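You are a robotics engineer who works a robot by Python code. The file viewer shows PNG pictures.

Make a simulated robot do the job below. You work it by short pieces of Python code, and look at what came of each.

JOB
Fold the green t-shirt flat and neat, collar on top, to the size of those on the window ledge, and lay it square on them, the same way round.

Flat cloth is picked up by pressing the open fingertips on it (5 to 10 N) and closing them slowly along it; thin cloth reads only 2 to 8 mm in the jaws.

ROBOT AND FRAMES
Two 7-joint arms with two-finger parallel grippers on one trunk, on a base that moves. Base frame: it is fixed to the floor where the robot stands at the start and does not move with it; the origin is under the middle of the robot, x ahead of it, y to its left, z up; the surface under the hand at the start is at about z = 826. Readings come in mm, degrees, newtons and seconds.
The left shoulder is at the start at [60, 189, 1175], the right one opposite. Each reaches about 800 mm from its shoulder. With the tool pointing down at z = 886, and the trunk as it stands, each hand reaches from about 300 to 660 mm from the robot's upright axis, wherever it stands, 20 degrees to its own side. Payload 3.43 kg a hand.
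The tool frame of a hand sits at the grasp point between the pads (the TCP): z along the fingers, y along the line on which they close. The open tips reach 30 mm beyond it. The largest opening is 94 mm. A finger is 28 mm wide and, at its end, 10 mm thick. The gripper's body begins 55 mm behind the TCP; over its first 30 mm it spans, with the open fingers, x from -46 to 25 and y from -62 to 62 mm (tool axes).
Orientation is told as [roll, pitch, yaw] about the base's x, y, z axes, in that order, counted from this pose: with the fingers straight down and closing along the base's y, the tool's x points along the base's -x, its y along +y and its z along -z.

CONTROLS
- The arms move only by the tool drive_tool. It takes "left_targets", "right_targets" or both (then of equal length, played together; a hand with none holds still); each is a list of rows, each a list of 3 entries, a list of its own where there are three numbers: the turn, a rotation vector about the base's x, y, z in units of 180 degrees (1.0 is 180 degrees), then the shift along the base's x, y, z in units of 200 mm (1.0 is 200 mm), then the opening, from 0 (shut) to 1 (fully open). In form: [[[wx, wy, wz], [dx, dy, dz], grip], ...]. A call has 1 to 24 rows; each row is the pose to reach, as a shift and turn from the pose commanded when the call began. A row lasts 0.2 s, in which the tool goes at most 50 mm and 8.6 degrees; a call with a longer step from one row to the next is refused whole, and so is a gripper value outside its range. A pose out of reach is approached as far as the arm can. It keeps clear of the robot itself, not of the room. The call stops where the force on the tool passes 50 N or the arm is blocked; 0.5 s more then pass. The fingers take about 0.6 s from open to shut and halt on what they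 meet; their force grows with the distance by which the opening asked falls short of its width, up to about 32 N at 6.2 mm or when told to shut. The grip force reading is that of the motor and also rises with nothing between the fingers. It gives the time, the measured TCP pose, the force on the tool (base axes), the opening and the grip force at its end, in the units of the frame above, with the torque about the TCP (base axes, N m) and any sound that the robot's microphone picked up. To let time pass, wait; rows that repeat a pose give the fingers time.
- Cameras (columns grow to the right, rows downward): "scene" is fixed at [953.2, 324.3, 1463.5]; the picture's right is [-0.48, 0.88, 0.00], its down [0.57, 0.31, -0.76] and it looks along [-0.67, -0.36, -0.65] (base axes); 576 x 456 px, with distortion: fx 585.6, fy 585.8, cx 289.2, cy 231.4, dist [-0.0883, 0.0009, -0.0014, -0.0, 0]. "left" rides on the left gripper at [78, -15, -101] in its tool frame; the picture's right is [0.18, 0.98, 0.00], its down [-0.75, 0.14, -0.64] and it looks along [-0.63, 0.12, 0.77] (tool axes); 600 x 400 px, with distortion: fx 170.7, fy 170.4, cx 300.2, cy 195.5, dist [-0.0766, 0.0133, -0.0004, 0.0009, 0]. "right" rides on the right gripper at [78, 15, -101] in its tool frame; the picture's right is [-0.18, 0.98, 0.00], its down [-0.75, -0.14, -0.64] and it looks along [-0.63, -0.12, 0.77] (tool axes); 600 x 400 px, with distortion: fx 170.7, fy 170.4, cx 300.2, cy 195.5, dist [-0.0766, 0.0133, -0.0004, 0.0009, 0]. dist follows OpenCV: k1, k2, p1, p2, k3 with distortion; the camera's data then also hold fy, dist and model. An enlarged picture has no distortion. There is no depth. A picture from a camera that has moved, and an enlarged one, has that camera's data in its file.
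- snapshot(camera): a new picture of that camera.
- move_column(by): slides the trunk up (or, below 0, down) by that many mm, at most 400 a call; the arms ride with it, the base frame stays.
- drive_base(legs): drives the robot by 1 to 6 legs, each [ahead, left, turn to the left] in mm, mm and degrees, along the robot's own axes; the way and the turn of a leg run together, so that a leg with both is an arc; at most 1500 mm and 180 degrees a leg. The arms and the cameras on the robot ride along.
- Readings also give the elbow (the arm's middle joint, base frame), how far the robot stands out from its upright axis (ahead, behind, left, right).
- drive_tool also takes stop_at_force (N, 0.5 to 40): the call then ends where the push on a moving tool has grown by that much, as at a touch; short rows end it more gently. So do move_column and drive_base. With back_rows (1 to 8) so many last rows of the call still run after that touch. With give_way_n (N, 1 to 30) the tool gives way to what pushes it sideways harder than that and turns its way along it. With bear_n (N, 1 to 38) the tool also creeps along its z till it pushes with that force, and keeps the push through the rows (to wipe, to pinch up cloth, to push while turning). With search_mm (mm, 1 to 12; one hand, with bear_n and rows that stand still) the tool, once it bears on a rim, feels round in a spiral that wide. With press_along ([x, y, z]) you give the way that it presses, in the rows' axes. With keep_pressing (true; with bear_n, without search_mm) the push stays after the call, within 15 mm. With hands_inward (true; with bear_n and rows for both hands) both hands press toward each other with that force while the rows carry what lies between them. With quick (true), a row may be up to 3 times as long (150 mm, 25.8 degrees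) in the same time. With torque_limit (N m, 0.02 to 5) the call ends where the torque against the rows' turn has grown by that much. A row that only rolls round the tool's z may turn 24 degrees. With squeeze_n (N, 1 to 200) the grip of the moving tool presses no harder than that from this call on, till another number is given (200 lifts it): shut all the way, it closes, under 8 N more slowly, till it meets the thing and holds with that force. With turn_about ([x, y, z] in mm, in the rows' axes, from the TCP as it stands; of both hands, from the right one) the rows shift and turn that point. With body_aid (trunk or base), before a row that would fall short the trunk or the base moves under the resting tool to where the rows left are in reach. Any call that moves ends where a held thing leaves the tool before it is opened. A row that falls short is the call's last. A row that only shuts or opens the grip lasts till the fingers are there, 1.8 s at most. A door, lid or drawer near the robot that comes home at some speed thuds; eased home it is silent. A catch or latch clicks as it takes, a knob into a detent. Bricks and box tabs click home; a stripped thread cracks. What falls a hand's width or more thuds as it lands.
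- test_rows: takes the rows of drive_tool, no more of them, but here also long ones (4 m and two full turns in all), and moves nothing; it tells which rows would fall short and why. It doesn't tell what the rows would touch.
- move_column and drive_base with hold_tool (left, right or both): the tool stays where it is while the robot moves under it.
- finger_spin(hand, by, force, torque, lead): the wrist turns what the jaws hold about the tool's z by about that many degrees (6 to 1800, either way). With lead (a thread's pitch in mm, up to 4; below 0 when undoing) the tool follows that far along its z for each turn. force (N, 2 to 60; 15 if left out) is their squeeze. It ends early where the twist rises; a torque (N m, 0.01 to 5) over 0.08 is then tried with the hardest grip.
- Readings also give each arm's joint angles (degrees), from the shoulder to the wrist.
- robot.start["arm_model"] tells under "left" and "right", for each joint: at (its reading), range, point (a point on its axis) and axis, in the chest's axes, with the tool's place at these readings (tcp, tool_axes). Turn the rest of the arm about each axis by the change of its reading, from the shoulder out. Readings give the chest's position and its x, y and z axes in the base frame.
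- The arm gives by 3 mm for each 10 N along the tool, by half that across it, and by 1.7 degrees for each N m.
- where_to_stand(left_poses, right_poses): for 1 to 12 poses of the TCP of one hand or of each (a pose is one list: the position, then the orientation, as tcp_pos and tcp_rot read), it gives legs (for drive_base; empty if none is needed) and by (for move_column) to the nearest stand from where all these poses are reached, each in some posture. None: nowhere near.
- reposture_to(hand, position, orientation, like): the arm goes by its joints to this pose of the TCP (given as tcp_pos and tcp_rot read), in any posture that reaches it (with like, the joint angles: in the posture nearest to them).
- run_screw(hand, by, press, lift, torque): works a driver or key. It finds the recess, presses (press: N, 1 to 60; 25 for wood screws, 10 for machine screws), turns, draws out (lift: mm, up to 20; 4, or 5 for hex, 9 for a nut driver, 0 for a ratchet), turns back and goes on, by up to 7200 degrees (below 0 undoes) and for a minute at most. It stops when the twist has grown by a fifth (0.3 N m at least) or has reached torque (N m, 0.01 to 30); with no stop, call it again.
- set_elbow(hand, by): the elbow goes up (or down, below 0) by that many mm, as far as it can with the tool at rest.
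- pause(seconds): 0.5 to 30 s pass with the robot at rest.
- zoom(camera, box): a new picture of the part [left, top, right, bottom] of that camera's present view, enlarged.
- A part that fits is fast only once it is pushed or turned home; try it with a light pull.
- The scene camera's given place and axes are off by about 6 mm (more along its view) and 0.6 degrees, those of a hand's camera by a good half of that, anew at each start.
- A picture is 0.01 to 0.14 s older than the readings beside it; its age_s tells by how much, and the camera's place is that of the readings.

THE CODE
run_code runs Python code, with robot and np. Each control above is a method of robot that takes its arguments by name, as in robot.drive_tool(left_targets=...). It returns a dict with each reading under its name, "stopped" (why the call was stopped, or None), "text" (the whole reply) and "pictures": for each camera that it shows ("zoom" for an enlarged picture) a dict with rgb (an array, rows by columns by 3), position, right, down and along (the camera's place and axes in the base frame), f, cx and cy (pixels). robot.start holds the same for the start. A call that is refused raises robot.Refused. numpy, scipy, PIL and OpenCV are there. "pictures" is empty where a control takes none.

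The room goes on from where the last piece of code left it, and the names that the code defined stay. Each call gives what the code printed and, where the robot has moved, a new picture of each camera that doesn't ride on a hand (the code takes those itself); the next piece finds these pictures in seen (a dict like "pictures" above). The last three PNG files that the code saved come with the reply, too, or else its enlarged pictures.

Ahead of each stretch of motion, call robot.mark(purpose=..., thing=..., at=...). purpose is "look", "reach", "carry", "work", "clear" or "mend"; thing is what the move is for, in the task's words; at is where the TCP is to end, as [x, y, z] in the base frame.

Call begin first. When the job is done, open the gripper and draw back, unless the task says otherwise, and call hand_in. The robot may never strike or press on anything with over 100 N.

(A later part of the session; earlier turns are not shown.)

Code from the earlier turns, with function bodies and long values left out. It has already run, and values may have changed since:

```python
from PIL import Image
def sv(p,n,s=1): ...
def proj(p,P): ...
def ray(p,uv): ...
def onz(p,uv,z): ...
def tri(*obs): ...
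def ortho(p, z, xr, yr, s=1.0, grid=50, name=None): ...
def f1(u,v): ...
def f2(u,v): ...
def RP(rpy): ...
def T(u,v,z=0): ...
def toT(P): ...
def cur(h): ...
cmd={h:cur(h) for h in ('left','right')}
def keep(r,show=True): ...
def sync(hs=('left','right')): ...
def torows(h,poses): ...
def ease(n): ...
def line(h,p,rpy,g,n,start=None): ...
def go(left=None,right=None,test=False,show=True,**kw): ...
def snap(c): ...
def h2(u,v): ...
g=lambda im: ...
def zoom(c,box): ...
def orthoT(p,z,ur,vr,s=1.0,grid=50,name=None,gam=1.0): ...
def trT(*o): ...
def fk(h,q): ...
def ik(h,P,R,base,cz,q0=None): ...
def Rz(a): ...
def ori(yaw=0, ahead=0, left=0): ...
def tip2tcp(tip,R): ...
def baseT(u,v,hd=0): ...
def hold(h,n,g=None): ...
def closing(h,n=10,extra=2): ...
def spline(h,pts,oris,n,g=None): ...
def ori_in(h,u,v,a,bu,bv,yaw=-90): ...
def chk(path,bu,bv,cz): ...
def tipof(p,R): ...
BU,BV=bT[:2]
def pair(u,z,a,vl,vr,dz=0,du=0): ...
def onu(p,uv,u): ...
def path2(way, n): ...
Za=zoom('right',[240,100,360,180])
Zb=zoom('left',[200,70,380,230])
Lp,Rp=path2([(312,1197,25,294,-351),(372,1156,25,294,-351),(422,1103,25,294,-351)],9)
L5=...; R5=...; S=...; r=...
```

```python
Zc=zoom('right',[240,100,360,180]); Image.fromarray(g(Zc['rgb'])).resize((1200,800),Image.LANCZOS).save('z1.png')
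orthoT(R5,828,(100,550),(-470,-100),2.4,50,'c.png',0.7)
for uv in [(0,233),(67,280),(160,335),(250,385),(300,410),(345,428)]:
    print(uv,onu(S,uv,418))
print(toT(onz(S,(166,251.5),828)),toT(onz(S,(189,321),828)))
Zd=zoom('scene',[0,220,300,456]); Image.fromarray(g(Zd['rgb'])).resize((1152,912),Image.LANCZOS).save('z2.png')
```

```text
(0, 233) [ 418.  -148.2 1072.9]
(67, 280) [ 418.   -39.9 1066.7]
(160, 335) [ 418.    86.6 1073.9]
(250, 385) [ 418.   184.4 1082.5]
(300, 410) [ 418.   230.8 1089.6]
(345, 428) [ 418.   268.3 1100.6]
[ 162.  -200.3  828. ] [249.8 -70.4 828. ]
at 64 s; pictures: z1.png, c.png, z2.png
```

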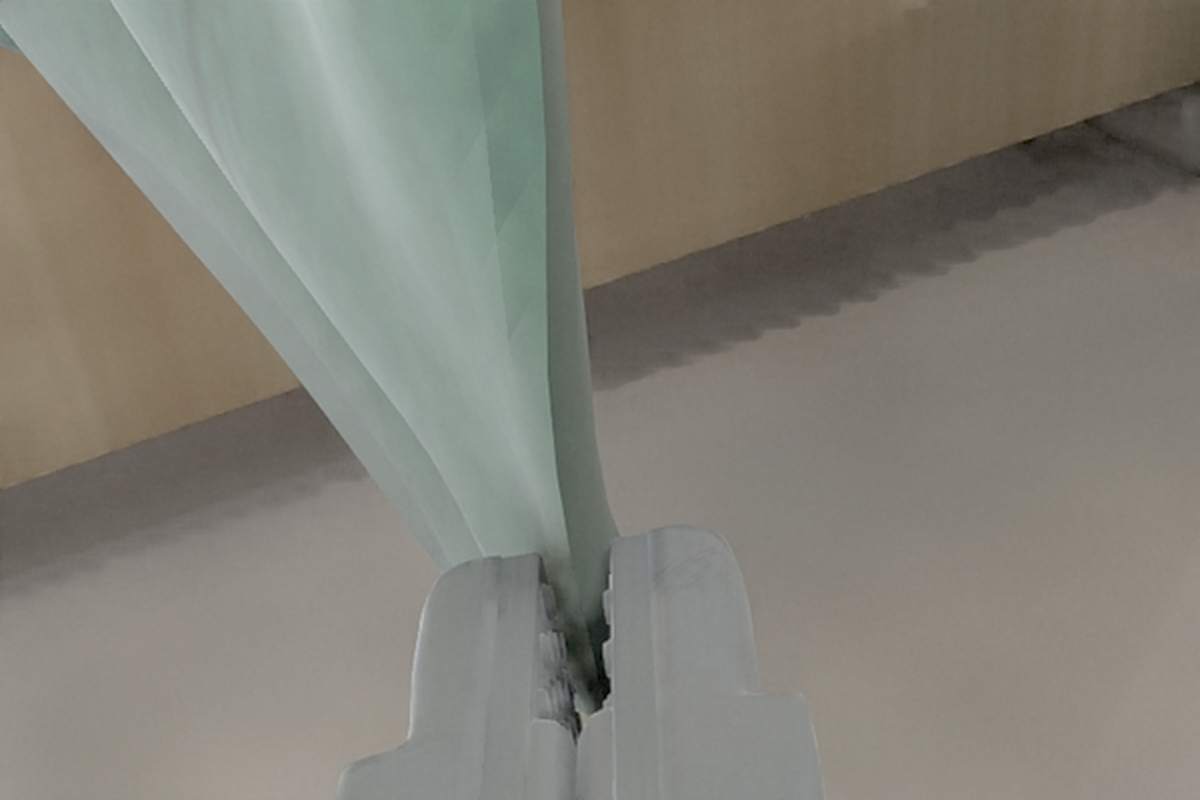

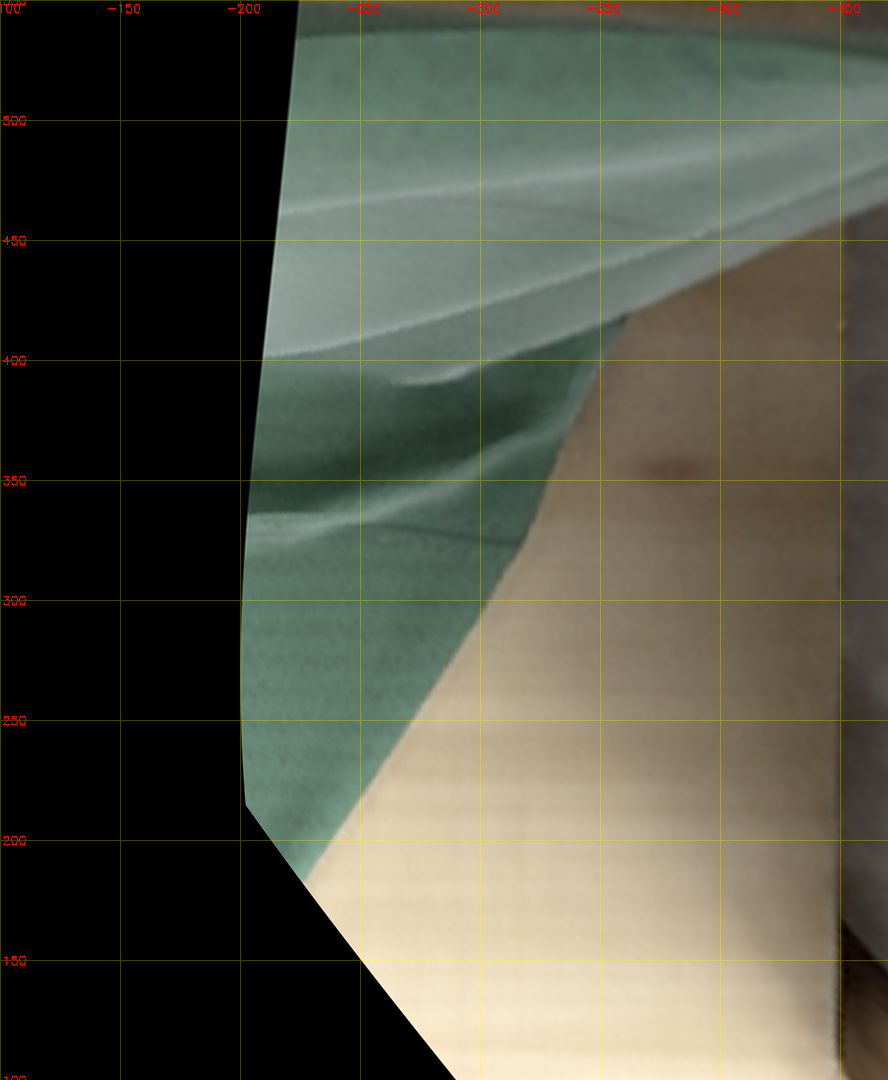

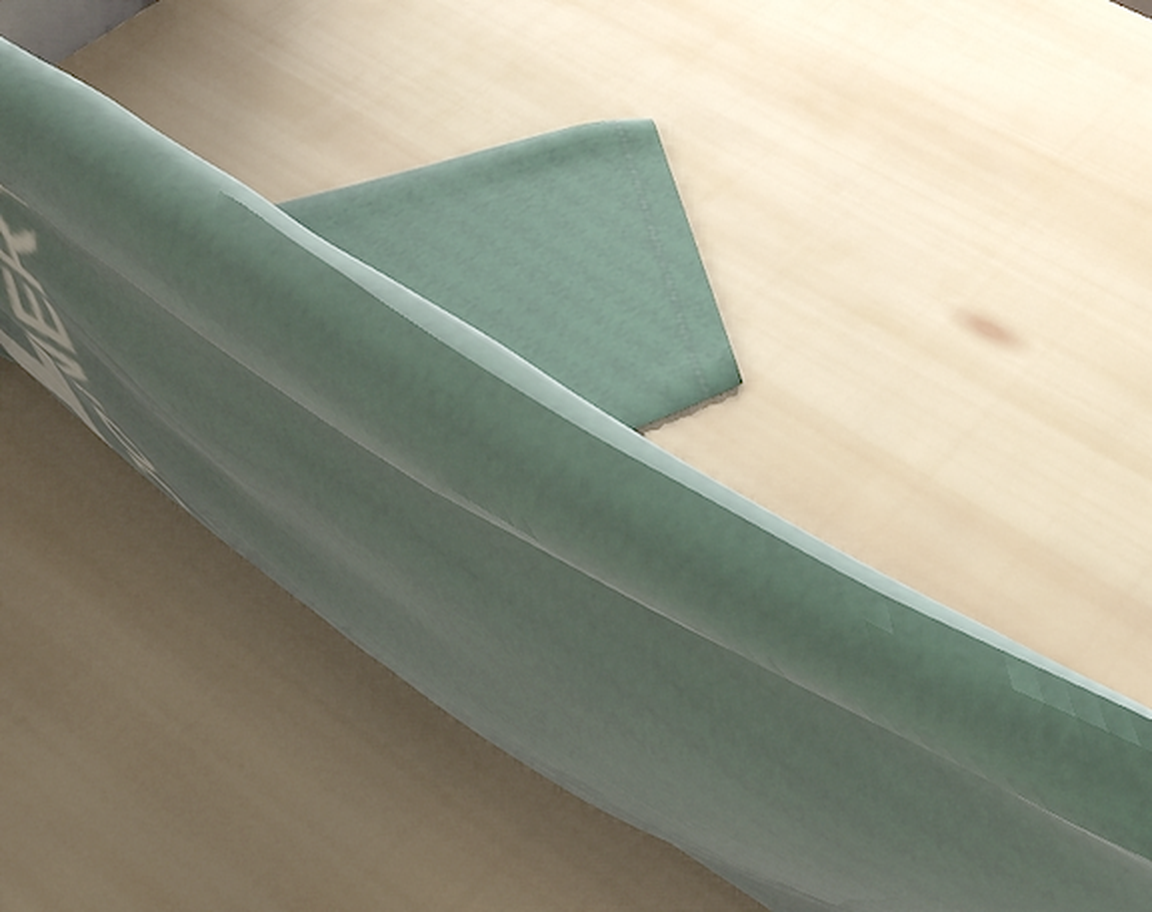

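```python
Lp,Rp=path2([(400,1088,25,295,-353),(311,1000,25,296,-354)],8)
robot.mark(purpose='work',thing='green t-shirt',at=[float(x) for x in Rp[-1][0]])
r=go(Lp,Rp)
print(toT(tipof(*cur('left'))),toT(tipof(*cur('right'))))
S=snap('scene')
L5=snap('left'); sv(L5,'l.png',2)
R5=snap('right'); sv(R5,'r.png',2)
orthoT(S,835,(100,550),(-450,400),1.4,50,'c.png',0.7)
```

```text
t 65.9 stopped: None base [34.3, 102.9, -6.1] chest z 1305.9
  left [630.7, 293.7, 1026.1] [25.0, 3.6, -96.3] F [-0.7, -1.4, -0.4] open 4.2 gf 31.9
  right [559.6, -345.4, 1025.8] [24.9, -10.4, -96.6] F [0.3, 1.5, 0.0] open 4.6 gf 7.2
  >> ["left joints allow a turn about the tool's z of: [230.0, -360.0]", "right joints allow a turn about the tool's z of: [110.0, -260.0]"]
[312.5 295.7 999. ] [ 313. -354.  999.]
at 66 s; pictures: scene, l.png, r.png, c.png
```

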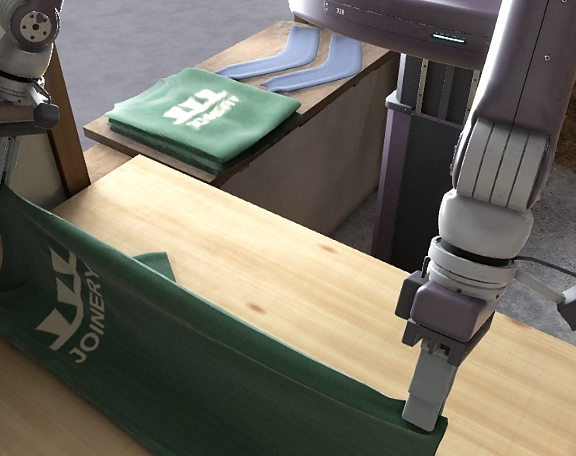

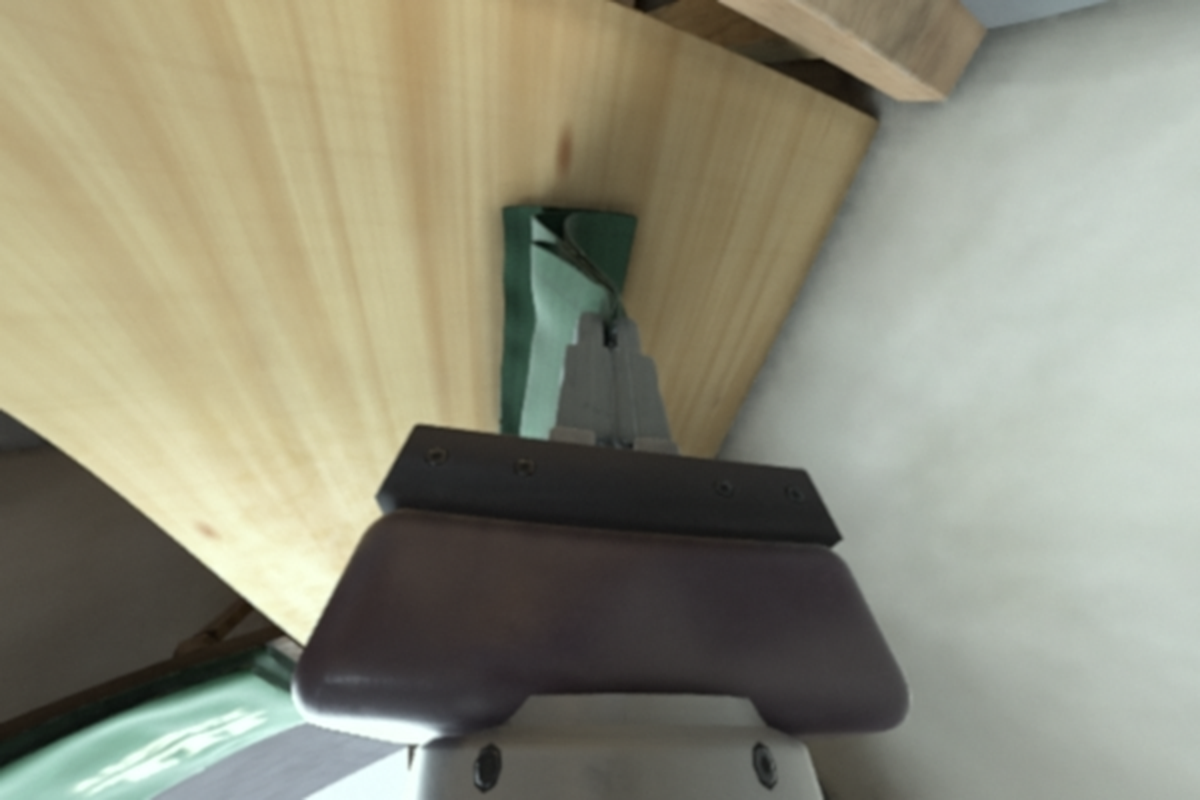

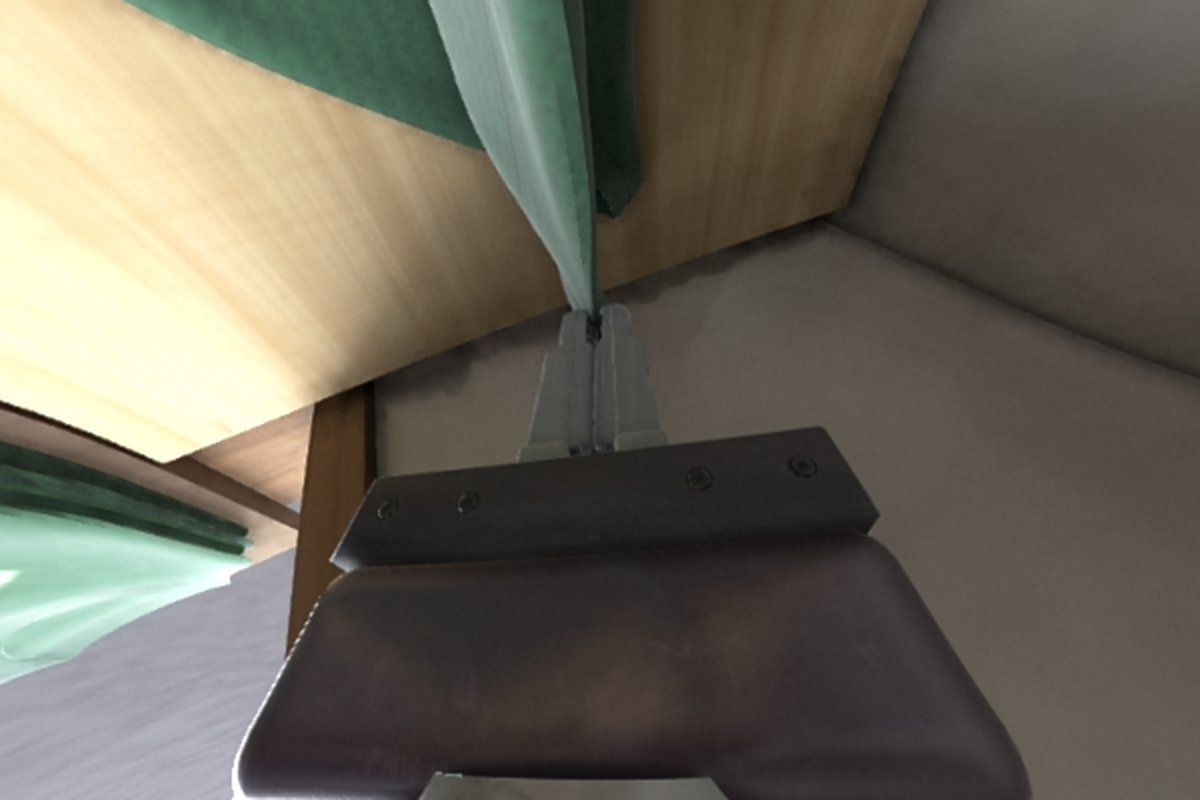

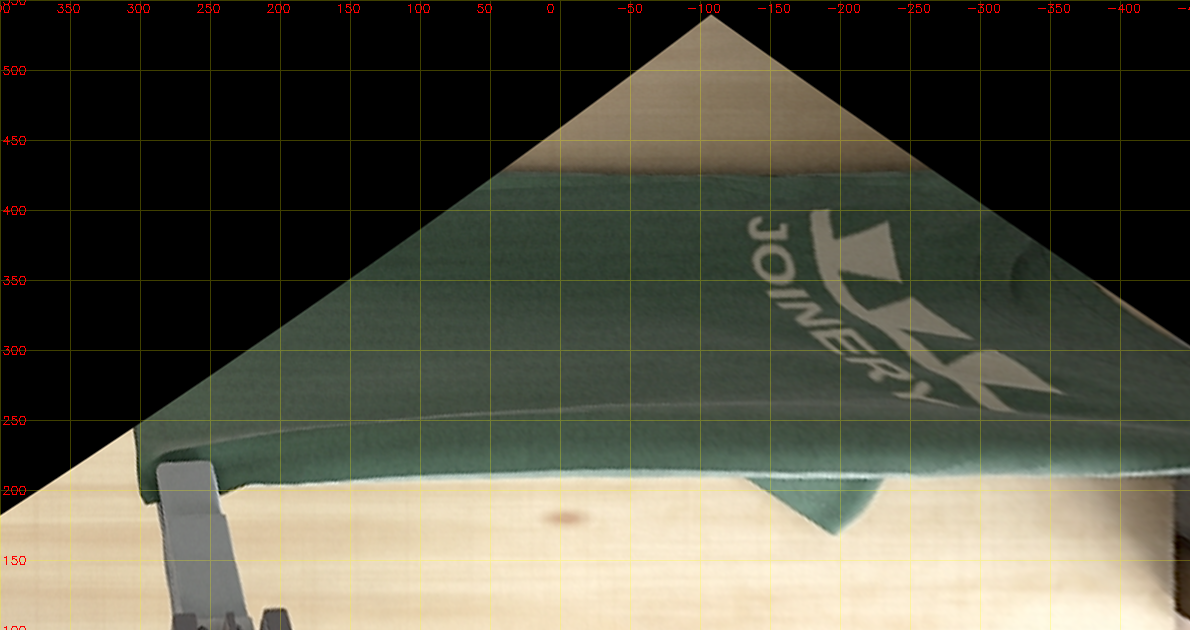

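```python
print('hem seam',toT(onz(L5,h2(504,207),828)),'fold',toT(onz(L5,h2(637,217),833)),toT(onz(L5,h2(625,290),833)),'seam2',toT(onz(L5,h2(501,430),828)))
print('shoulder fold',toT(onz(R5,h2(641,180),833)),toT(onz(R5,h2(634,10),833)),'collar tip',toT(onz(R5,h2(613,217),833)))
Zb=zoom('left',[230,85,350,165]); Image.fromarray(g(Zb['rgb'])).resize((1200,800),Image.LANCZOS).save('z2.png')
Zc=zoom('right',[200,0,380,120]); Image.fromarray(g(Zc['rgb'])).resize((1200,800),Image.LANCZOS).save('z1.png')
Zd=zoom('scene',[0,180,220,400]); Image.fromarray(g(Zd['rgb'])).resize((1152,912),Image.LANCZOS).save('z3.png')
```

```text
hem seam [307.1 316.8 828. ] fold [423.5 318.9 833. ] [426.8 250.3 833. ] seam2 [303.2  84.2 828. ]
shoulder fold [ 432.4 -354.3  833. ] [ 430.8 -250.3  833. ] collar tip [ 403.4 -377.8  833. ]
at 67 s; pictures: z2.png, z1.png, z3.png
```

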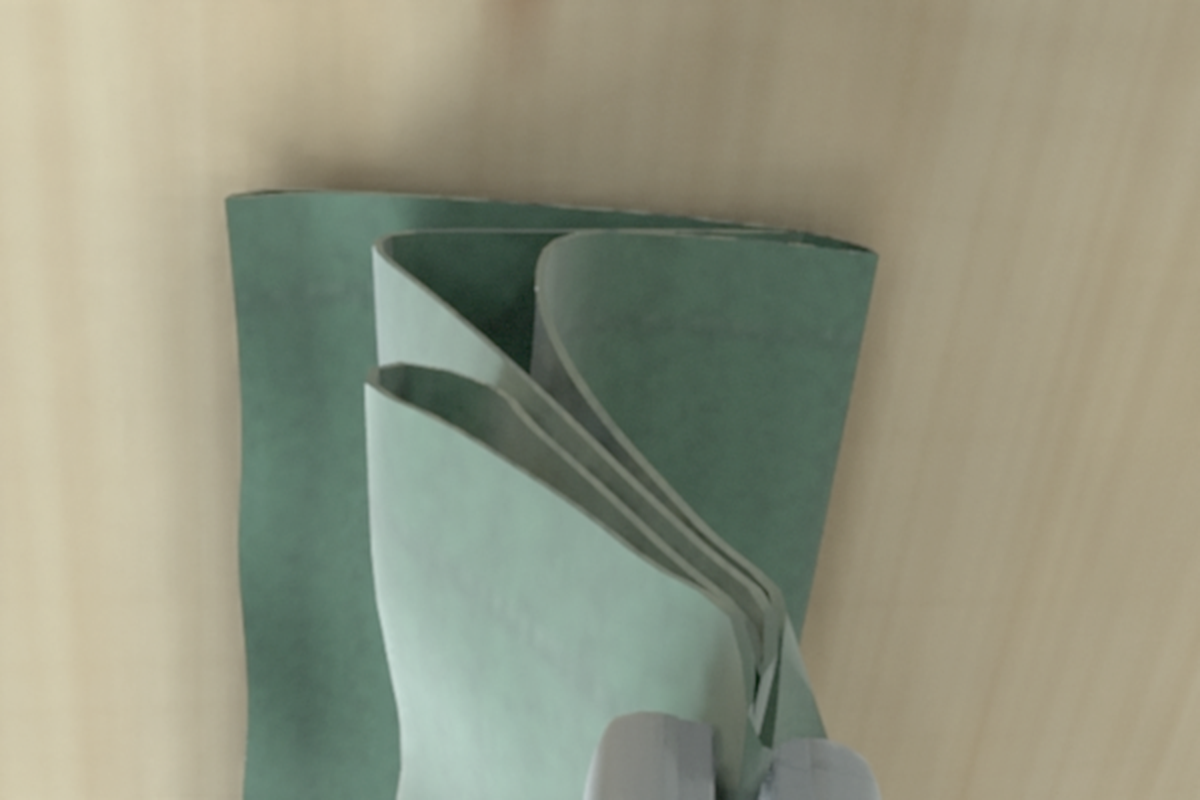

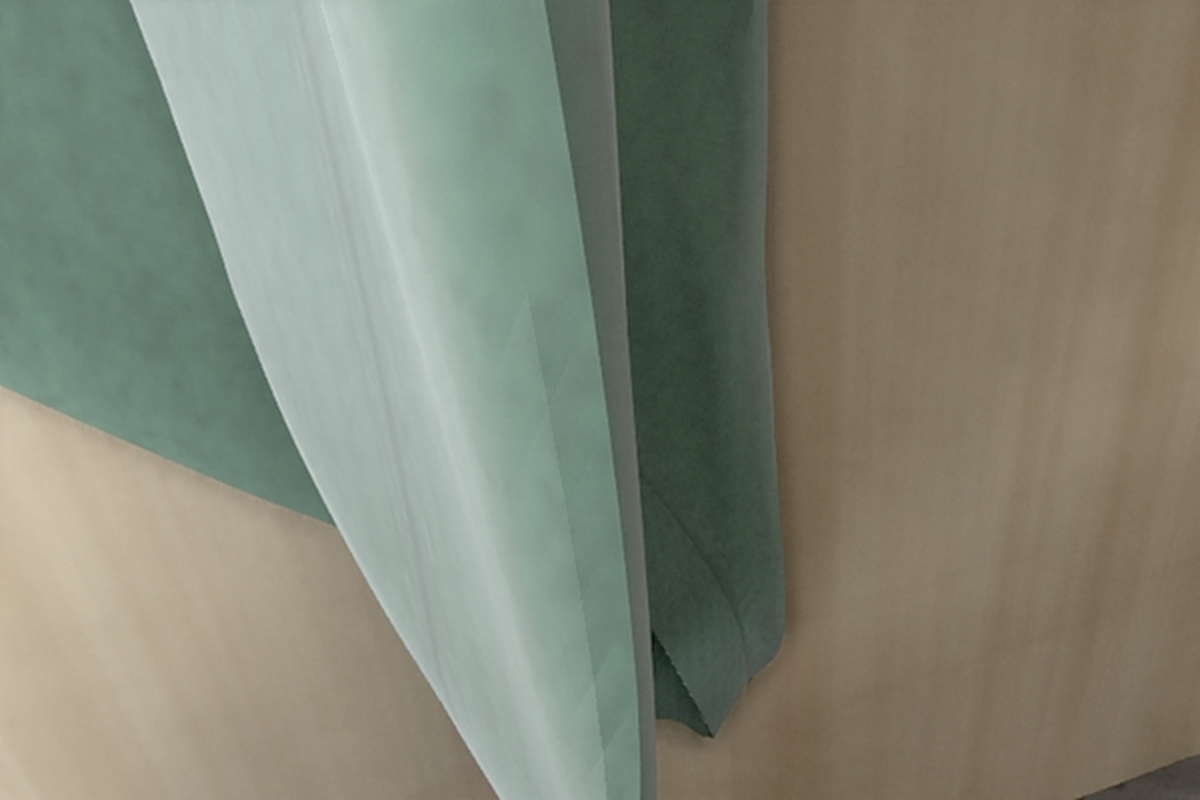

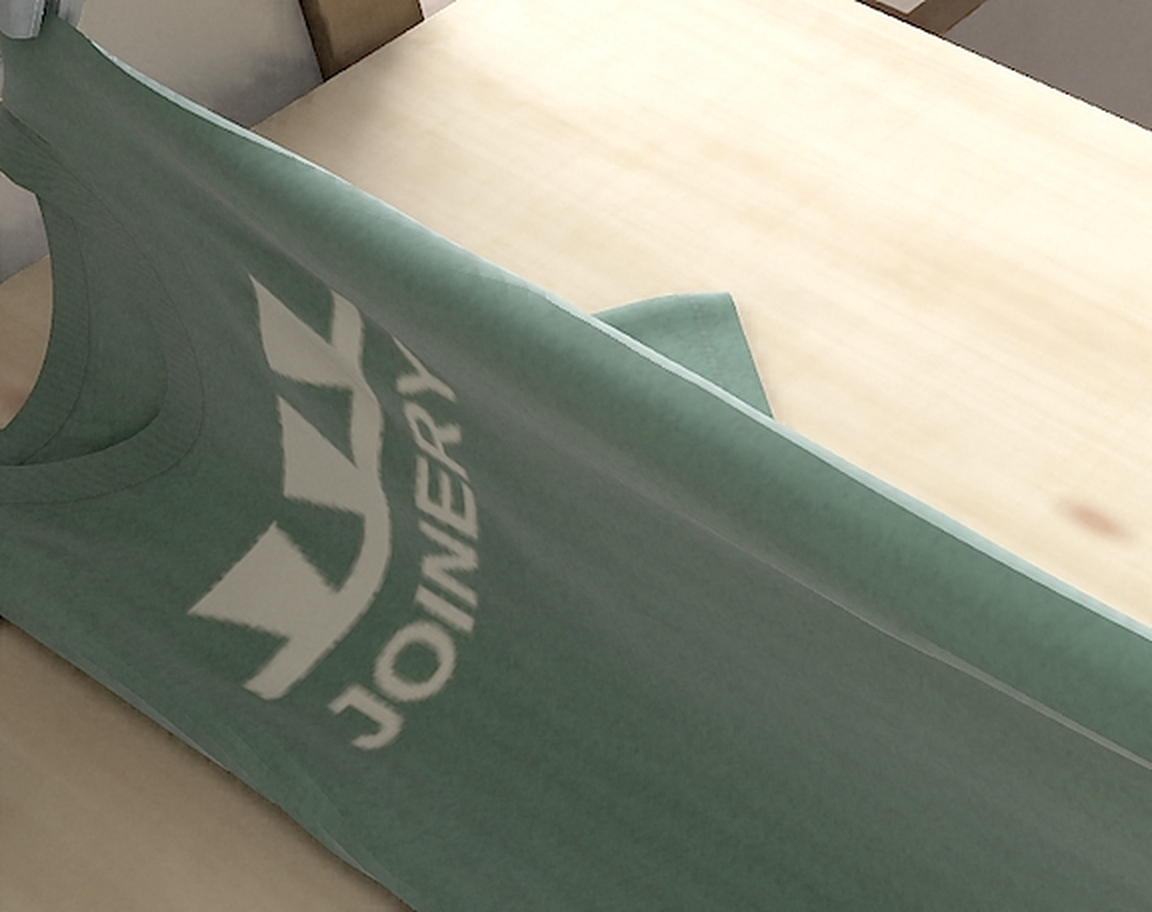

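```python
Lp,Rp=path2([(316,1042,25,296,-354,3,-10)],5)
robot.mark(purpose='mend',thing='green t-shirt side fold',at=[float(x) for x in Rp[-1][0]])
r=go(Lp,Rp)
print(toT(tipof(*cur('left'))),toT(tipof(*cur('right'))))
S=snap('scene')
L5=snap('left'); R5=snap('right')
orthoT(L5,832,(250,500),(50,380),3,25,'a.png',0.7)
orthoT(R5,832,(250,500),(-450,-200),3,25,'b.png',0.6)
orthoT(S,835,(100,550),(-450,400),1.4,50,'c.png',0.7)
```

```text
t 68.2 stopped: None base [34.3, 102.9, -6.1] chest z 1305.7
  left [636.1, 293.8, 1069.2] [25.0, 3.5, -96.3] F [-0.9, -1.2, -0.2] open 4.2 gf 32.4
  right [554.5, -344.4, 1070.7] [24.9, -10.4, -96.6] F [0.3, 1.6, -0.3] open 4.6 gf 6.9
  >> ["left joints allow a turn about the tool's z of: [70.0, -270.0]", "right joints allow a turn about the tool's z of: [110.0, -230.0]"]
[ 317.8  296.3 1042.1] [ 307.8 -353.6 1043.9]
at 68 s; pictures: scene, a.png, b.png, c.png
```

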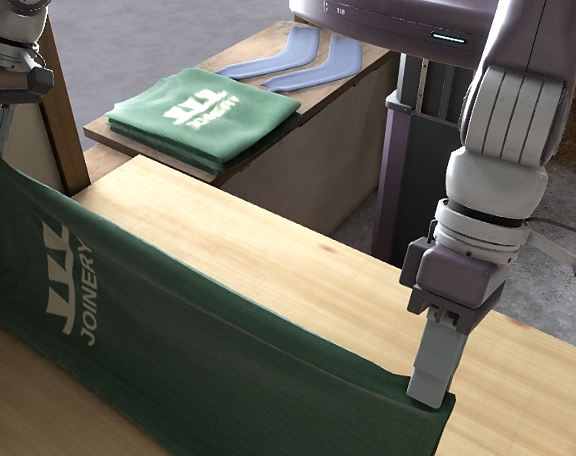

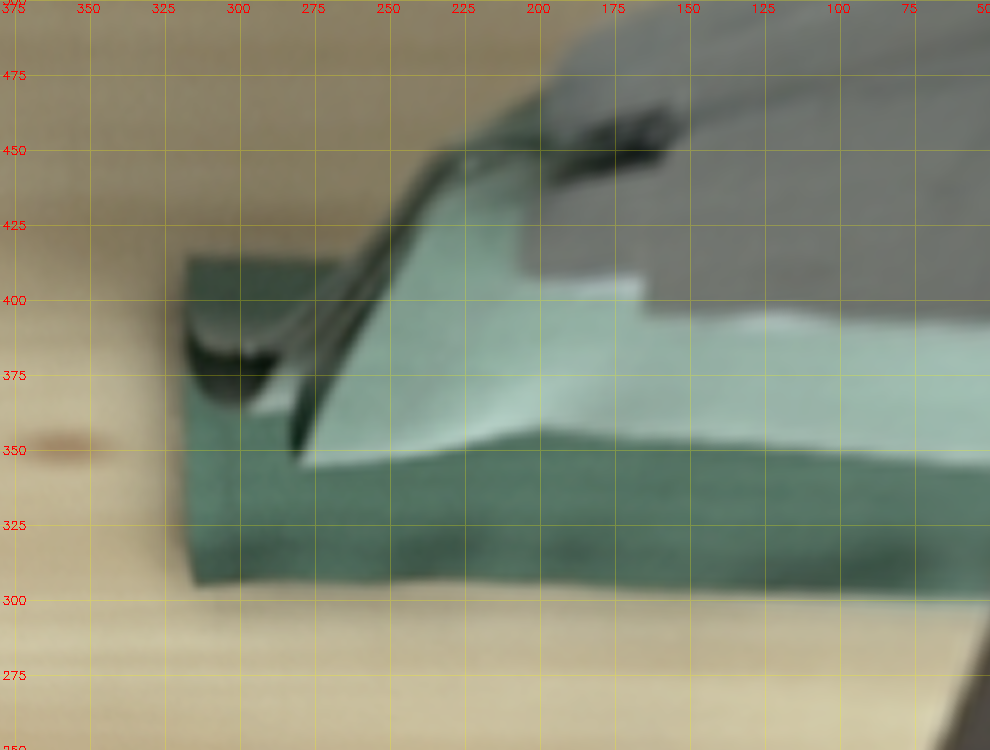

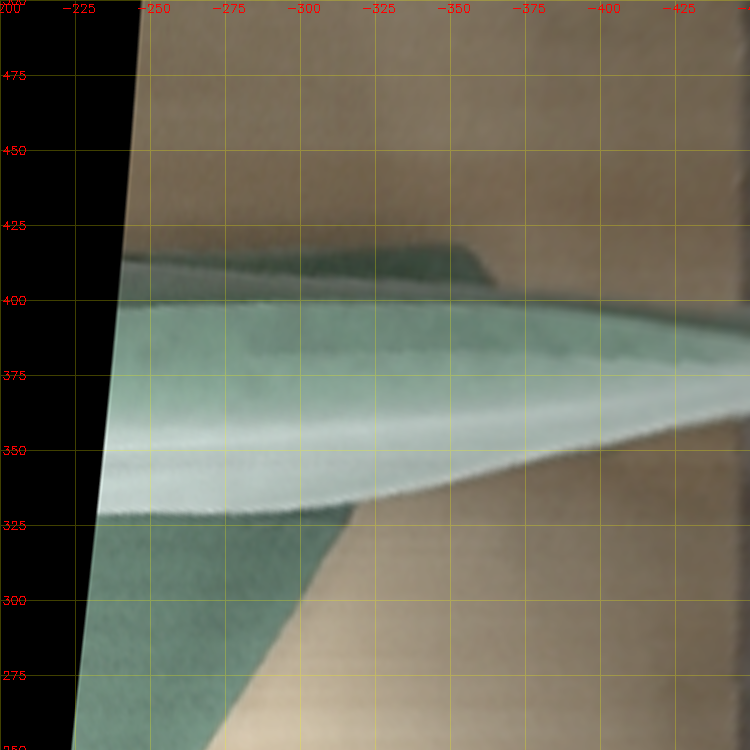

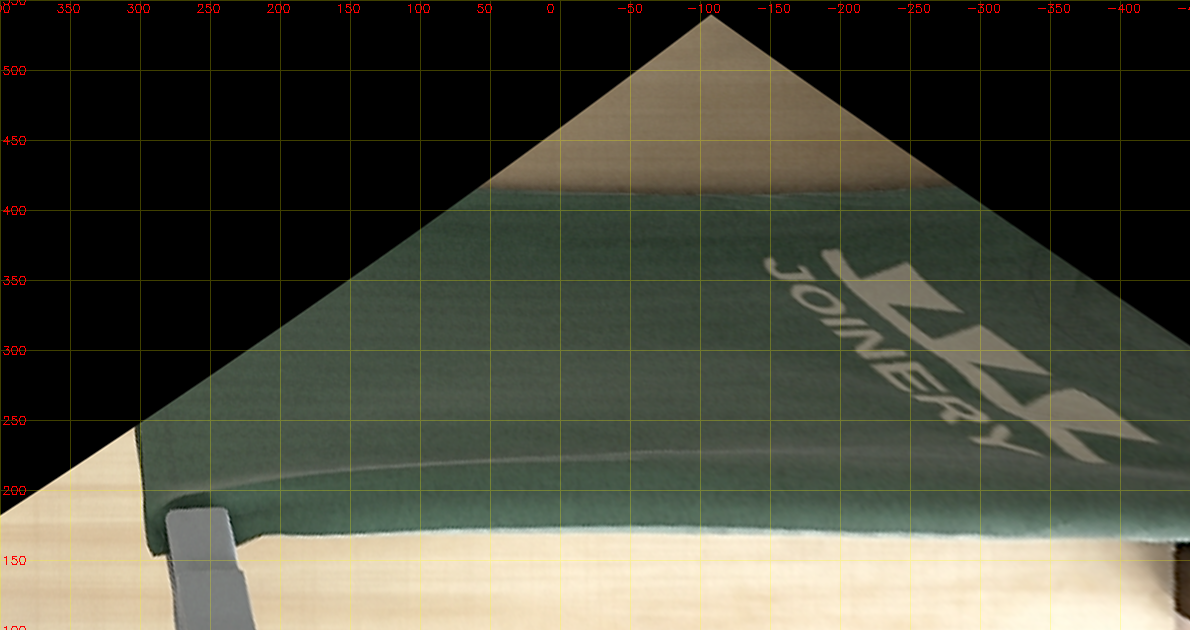

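```python
def svg(p,n,w=1200,gam=0.6):
    im=(255*(p['rgb']/255.)**gam).astype(np.uint8); Image.fromarray(im).resize((w,int(w*im.shape[0]/im.shape[1])),Image.LANCZOS).save(n)
svg(R5,'r.png'); svg(zoom('left',[200,90,380,230]),'l.png')
```

```text
at 69 s; pictures: r.png, l.png
```

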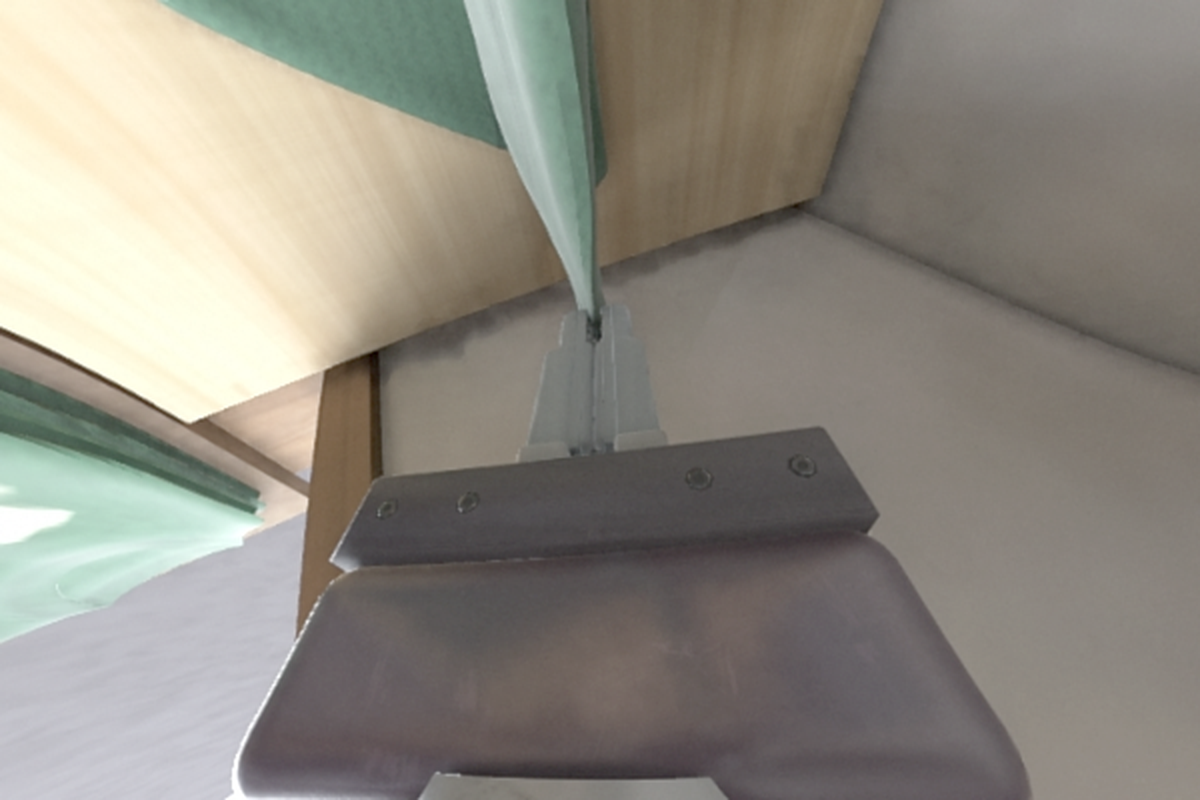

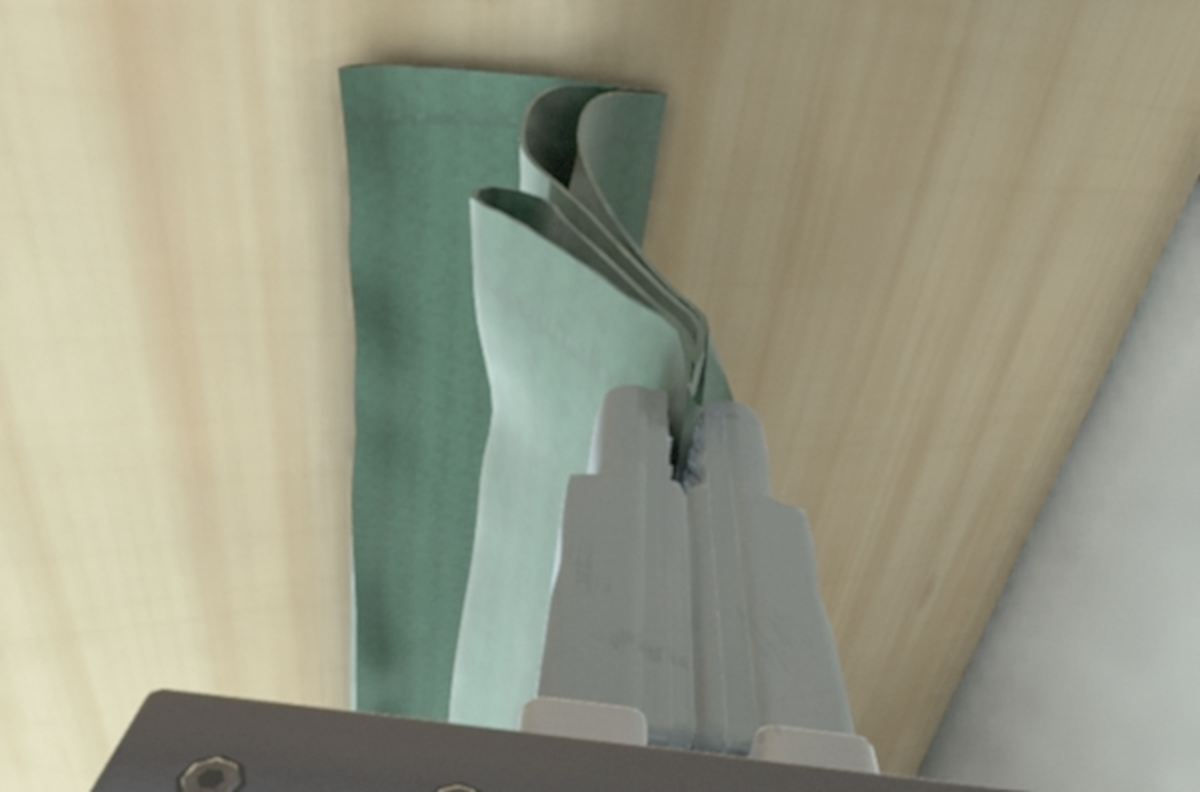

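```python
def hp(h,u,v,z,a):
    R,_=ori_in(h,u,v,a,BU,BV); return tip2tcp(T(u,v,z),R),R
def sp(h,way,n):
    ps=[hp(h,*w) for w in way]; return spline(h,[p[0] for p in ps],[p[1] for p in ps],n)
Lp=sp('left',[(322,296,1046,25),(352,296,1052,25)],5)
Rp=sp('right',[(313,-354,1066,25),(358,-354,1076,25)],5)
c0=dict(cmd); cmd['left']=Lp[-1][:2]; cmd['right']=Rp[-1][:2]
Lp+=sp('left',[(262,296,942,27)],8); Rp+=sp('right',[(245,-346,945,27)],8)
cmd.update(c0)
robot.mark(purpose='work',thing='green t-shirt',at=[float(x) for x in Rp[-1][0]])
r=go(Lp,Rp)
print(toT(tipof(*cur('left'))),toT(tipof(*cur('right'))))
S=snap('scene')
L5=snap('left'); R5=snap('right')
svg(R5,'r.png'); svg(zoom('left',[200,90,420,230]),'l.png')
orthoT(S,835,(100,550),(-450,400),1.4,50,'c.png',0.7)
```

```text
t 72.0 stopped: None base [34.3, 102.9, -6.1] chest z 1305.8
  left [581.7, 299.6, 968.4] [26.8, 4.4, -96.1] F [-0.7, -1.2, 0.0] open 4.2 gf 32.3
  right [493.5, -329.3, 970.5] [26.7, -12.3, -96.3] F [0.1, 0.4, -0.2] open 4.6 gf 7.2
  >> ["left joints allow a turn about the tool's z of: [70.0, -270.0]", "right joints allow a turn about the tool's z of: [100.0, -230.0]"]
[264.  296.5 941.7] [ 246.4 -346.1  944.3]
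at 72 s; pictures: scene, r.png, l.png, c.png
```

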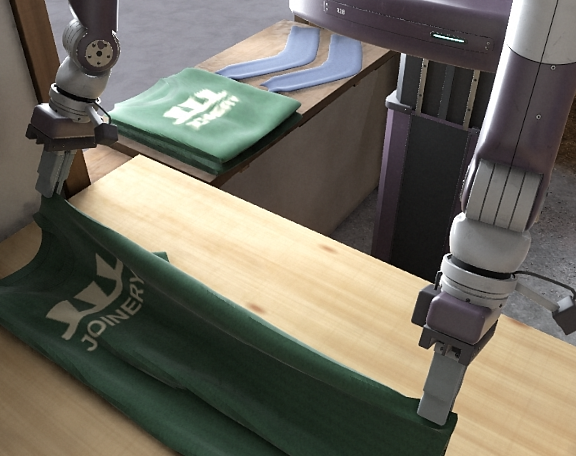

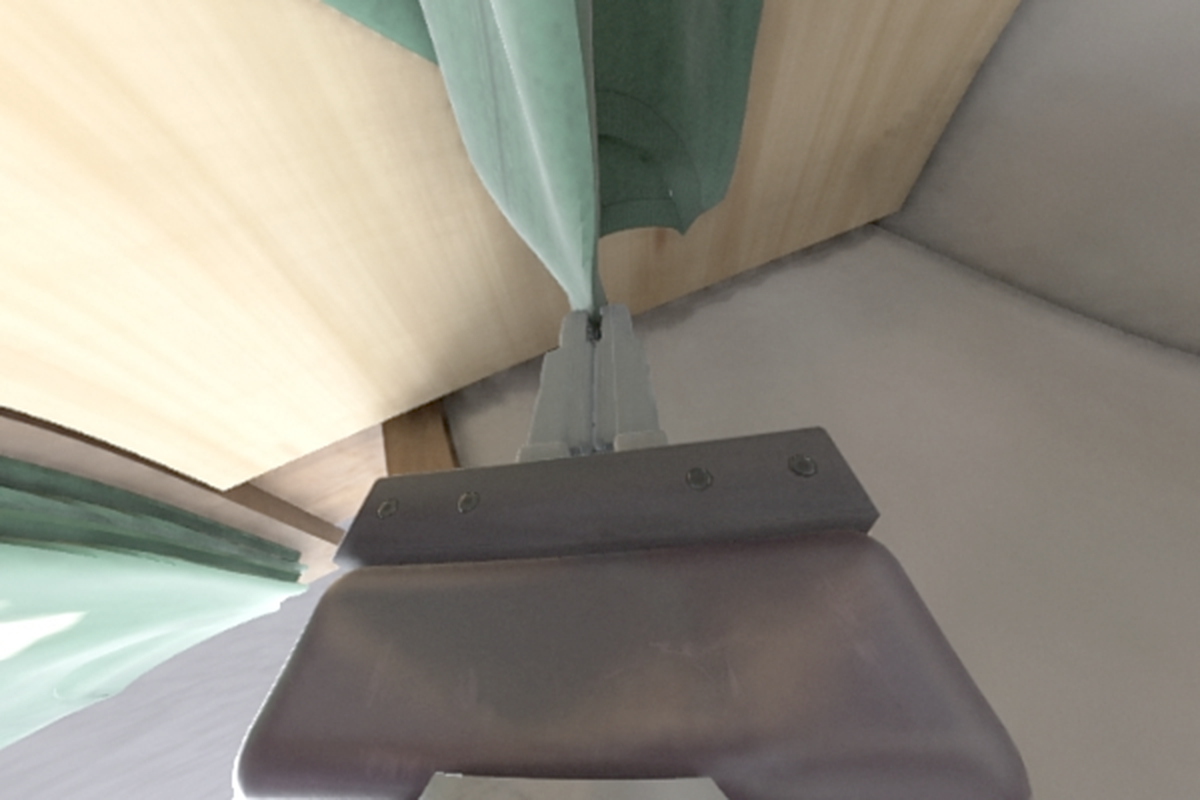

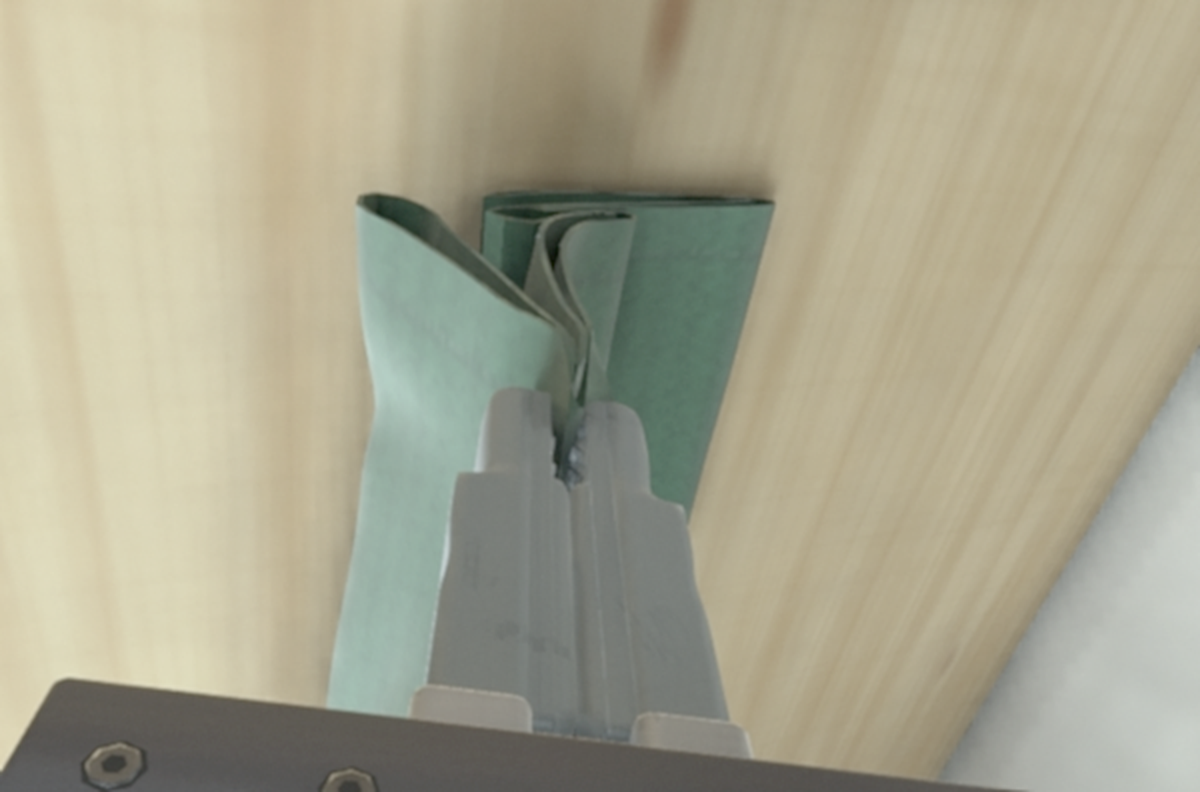

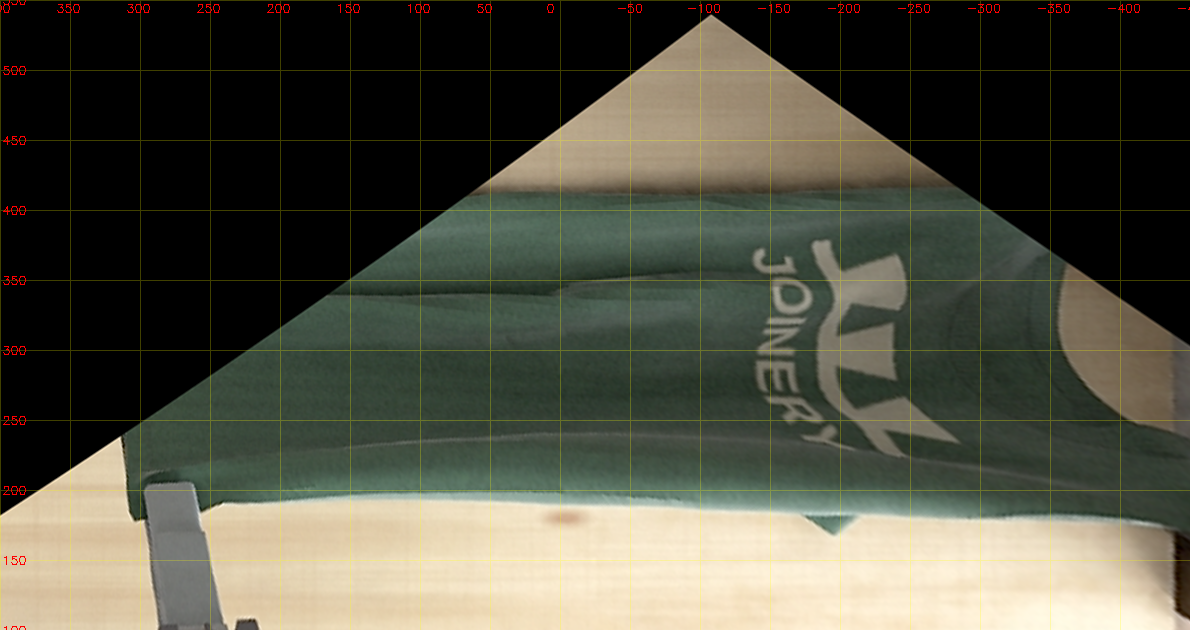

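```python
Lp=sp('left',[(244,296,915,28),(192,296,869,32),(152,296,849,35)],9)
Rp=sp('right',[(228,-343,920,28),(182,-339,873,31),(147,-337,853,33)],9)
robot.mark(purpose='work',thing='green t-shirt',at=[float(x) for x in Rp[-1][0]])
r=go(Lp,Rp)
print(toT(tipof(*cur('left'))),toT(tipof(*cur('right'))))
S=snap('scene')
L5=snap('left'); R5=snap('right')
svg(R5,'r.png'); svg(L5,'l.png')
orthoT(S,835,(50,500),(-450,400),1.4,50,'c.png',0.7)
```

```text
t 74.8 stopped: None base [34.3, 102.9, -6.1] chest z 1309.4
  left [468.3, 310.7, 873.7] [34.7, 7.7, -96.3] F [-0.8, -0.9, 0.1] open 4.1 gf 32.0
  right [394.4, -306.5, 876.7] [32.9, -19.5, -96.5] F [0.3, 0.5, 0.1] open 4.6 gf 7.5
  >> ["left joints allow a turn about the tool's z of: [60.0, -270.0]", "right joints allow a turn about the tool's z of: [110.0, -220.0]"]
[153.6 296.1 849.3] [ 148.2 -337.3  853. ]
at 75 s; pictures: scene, r.png, l.png, c.png
```

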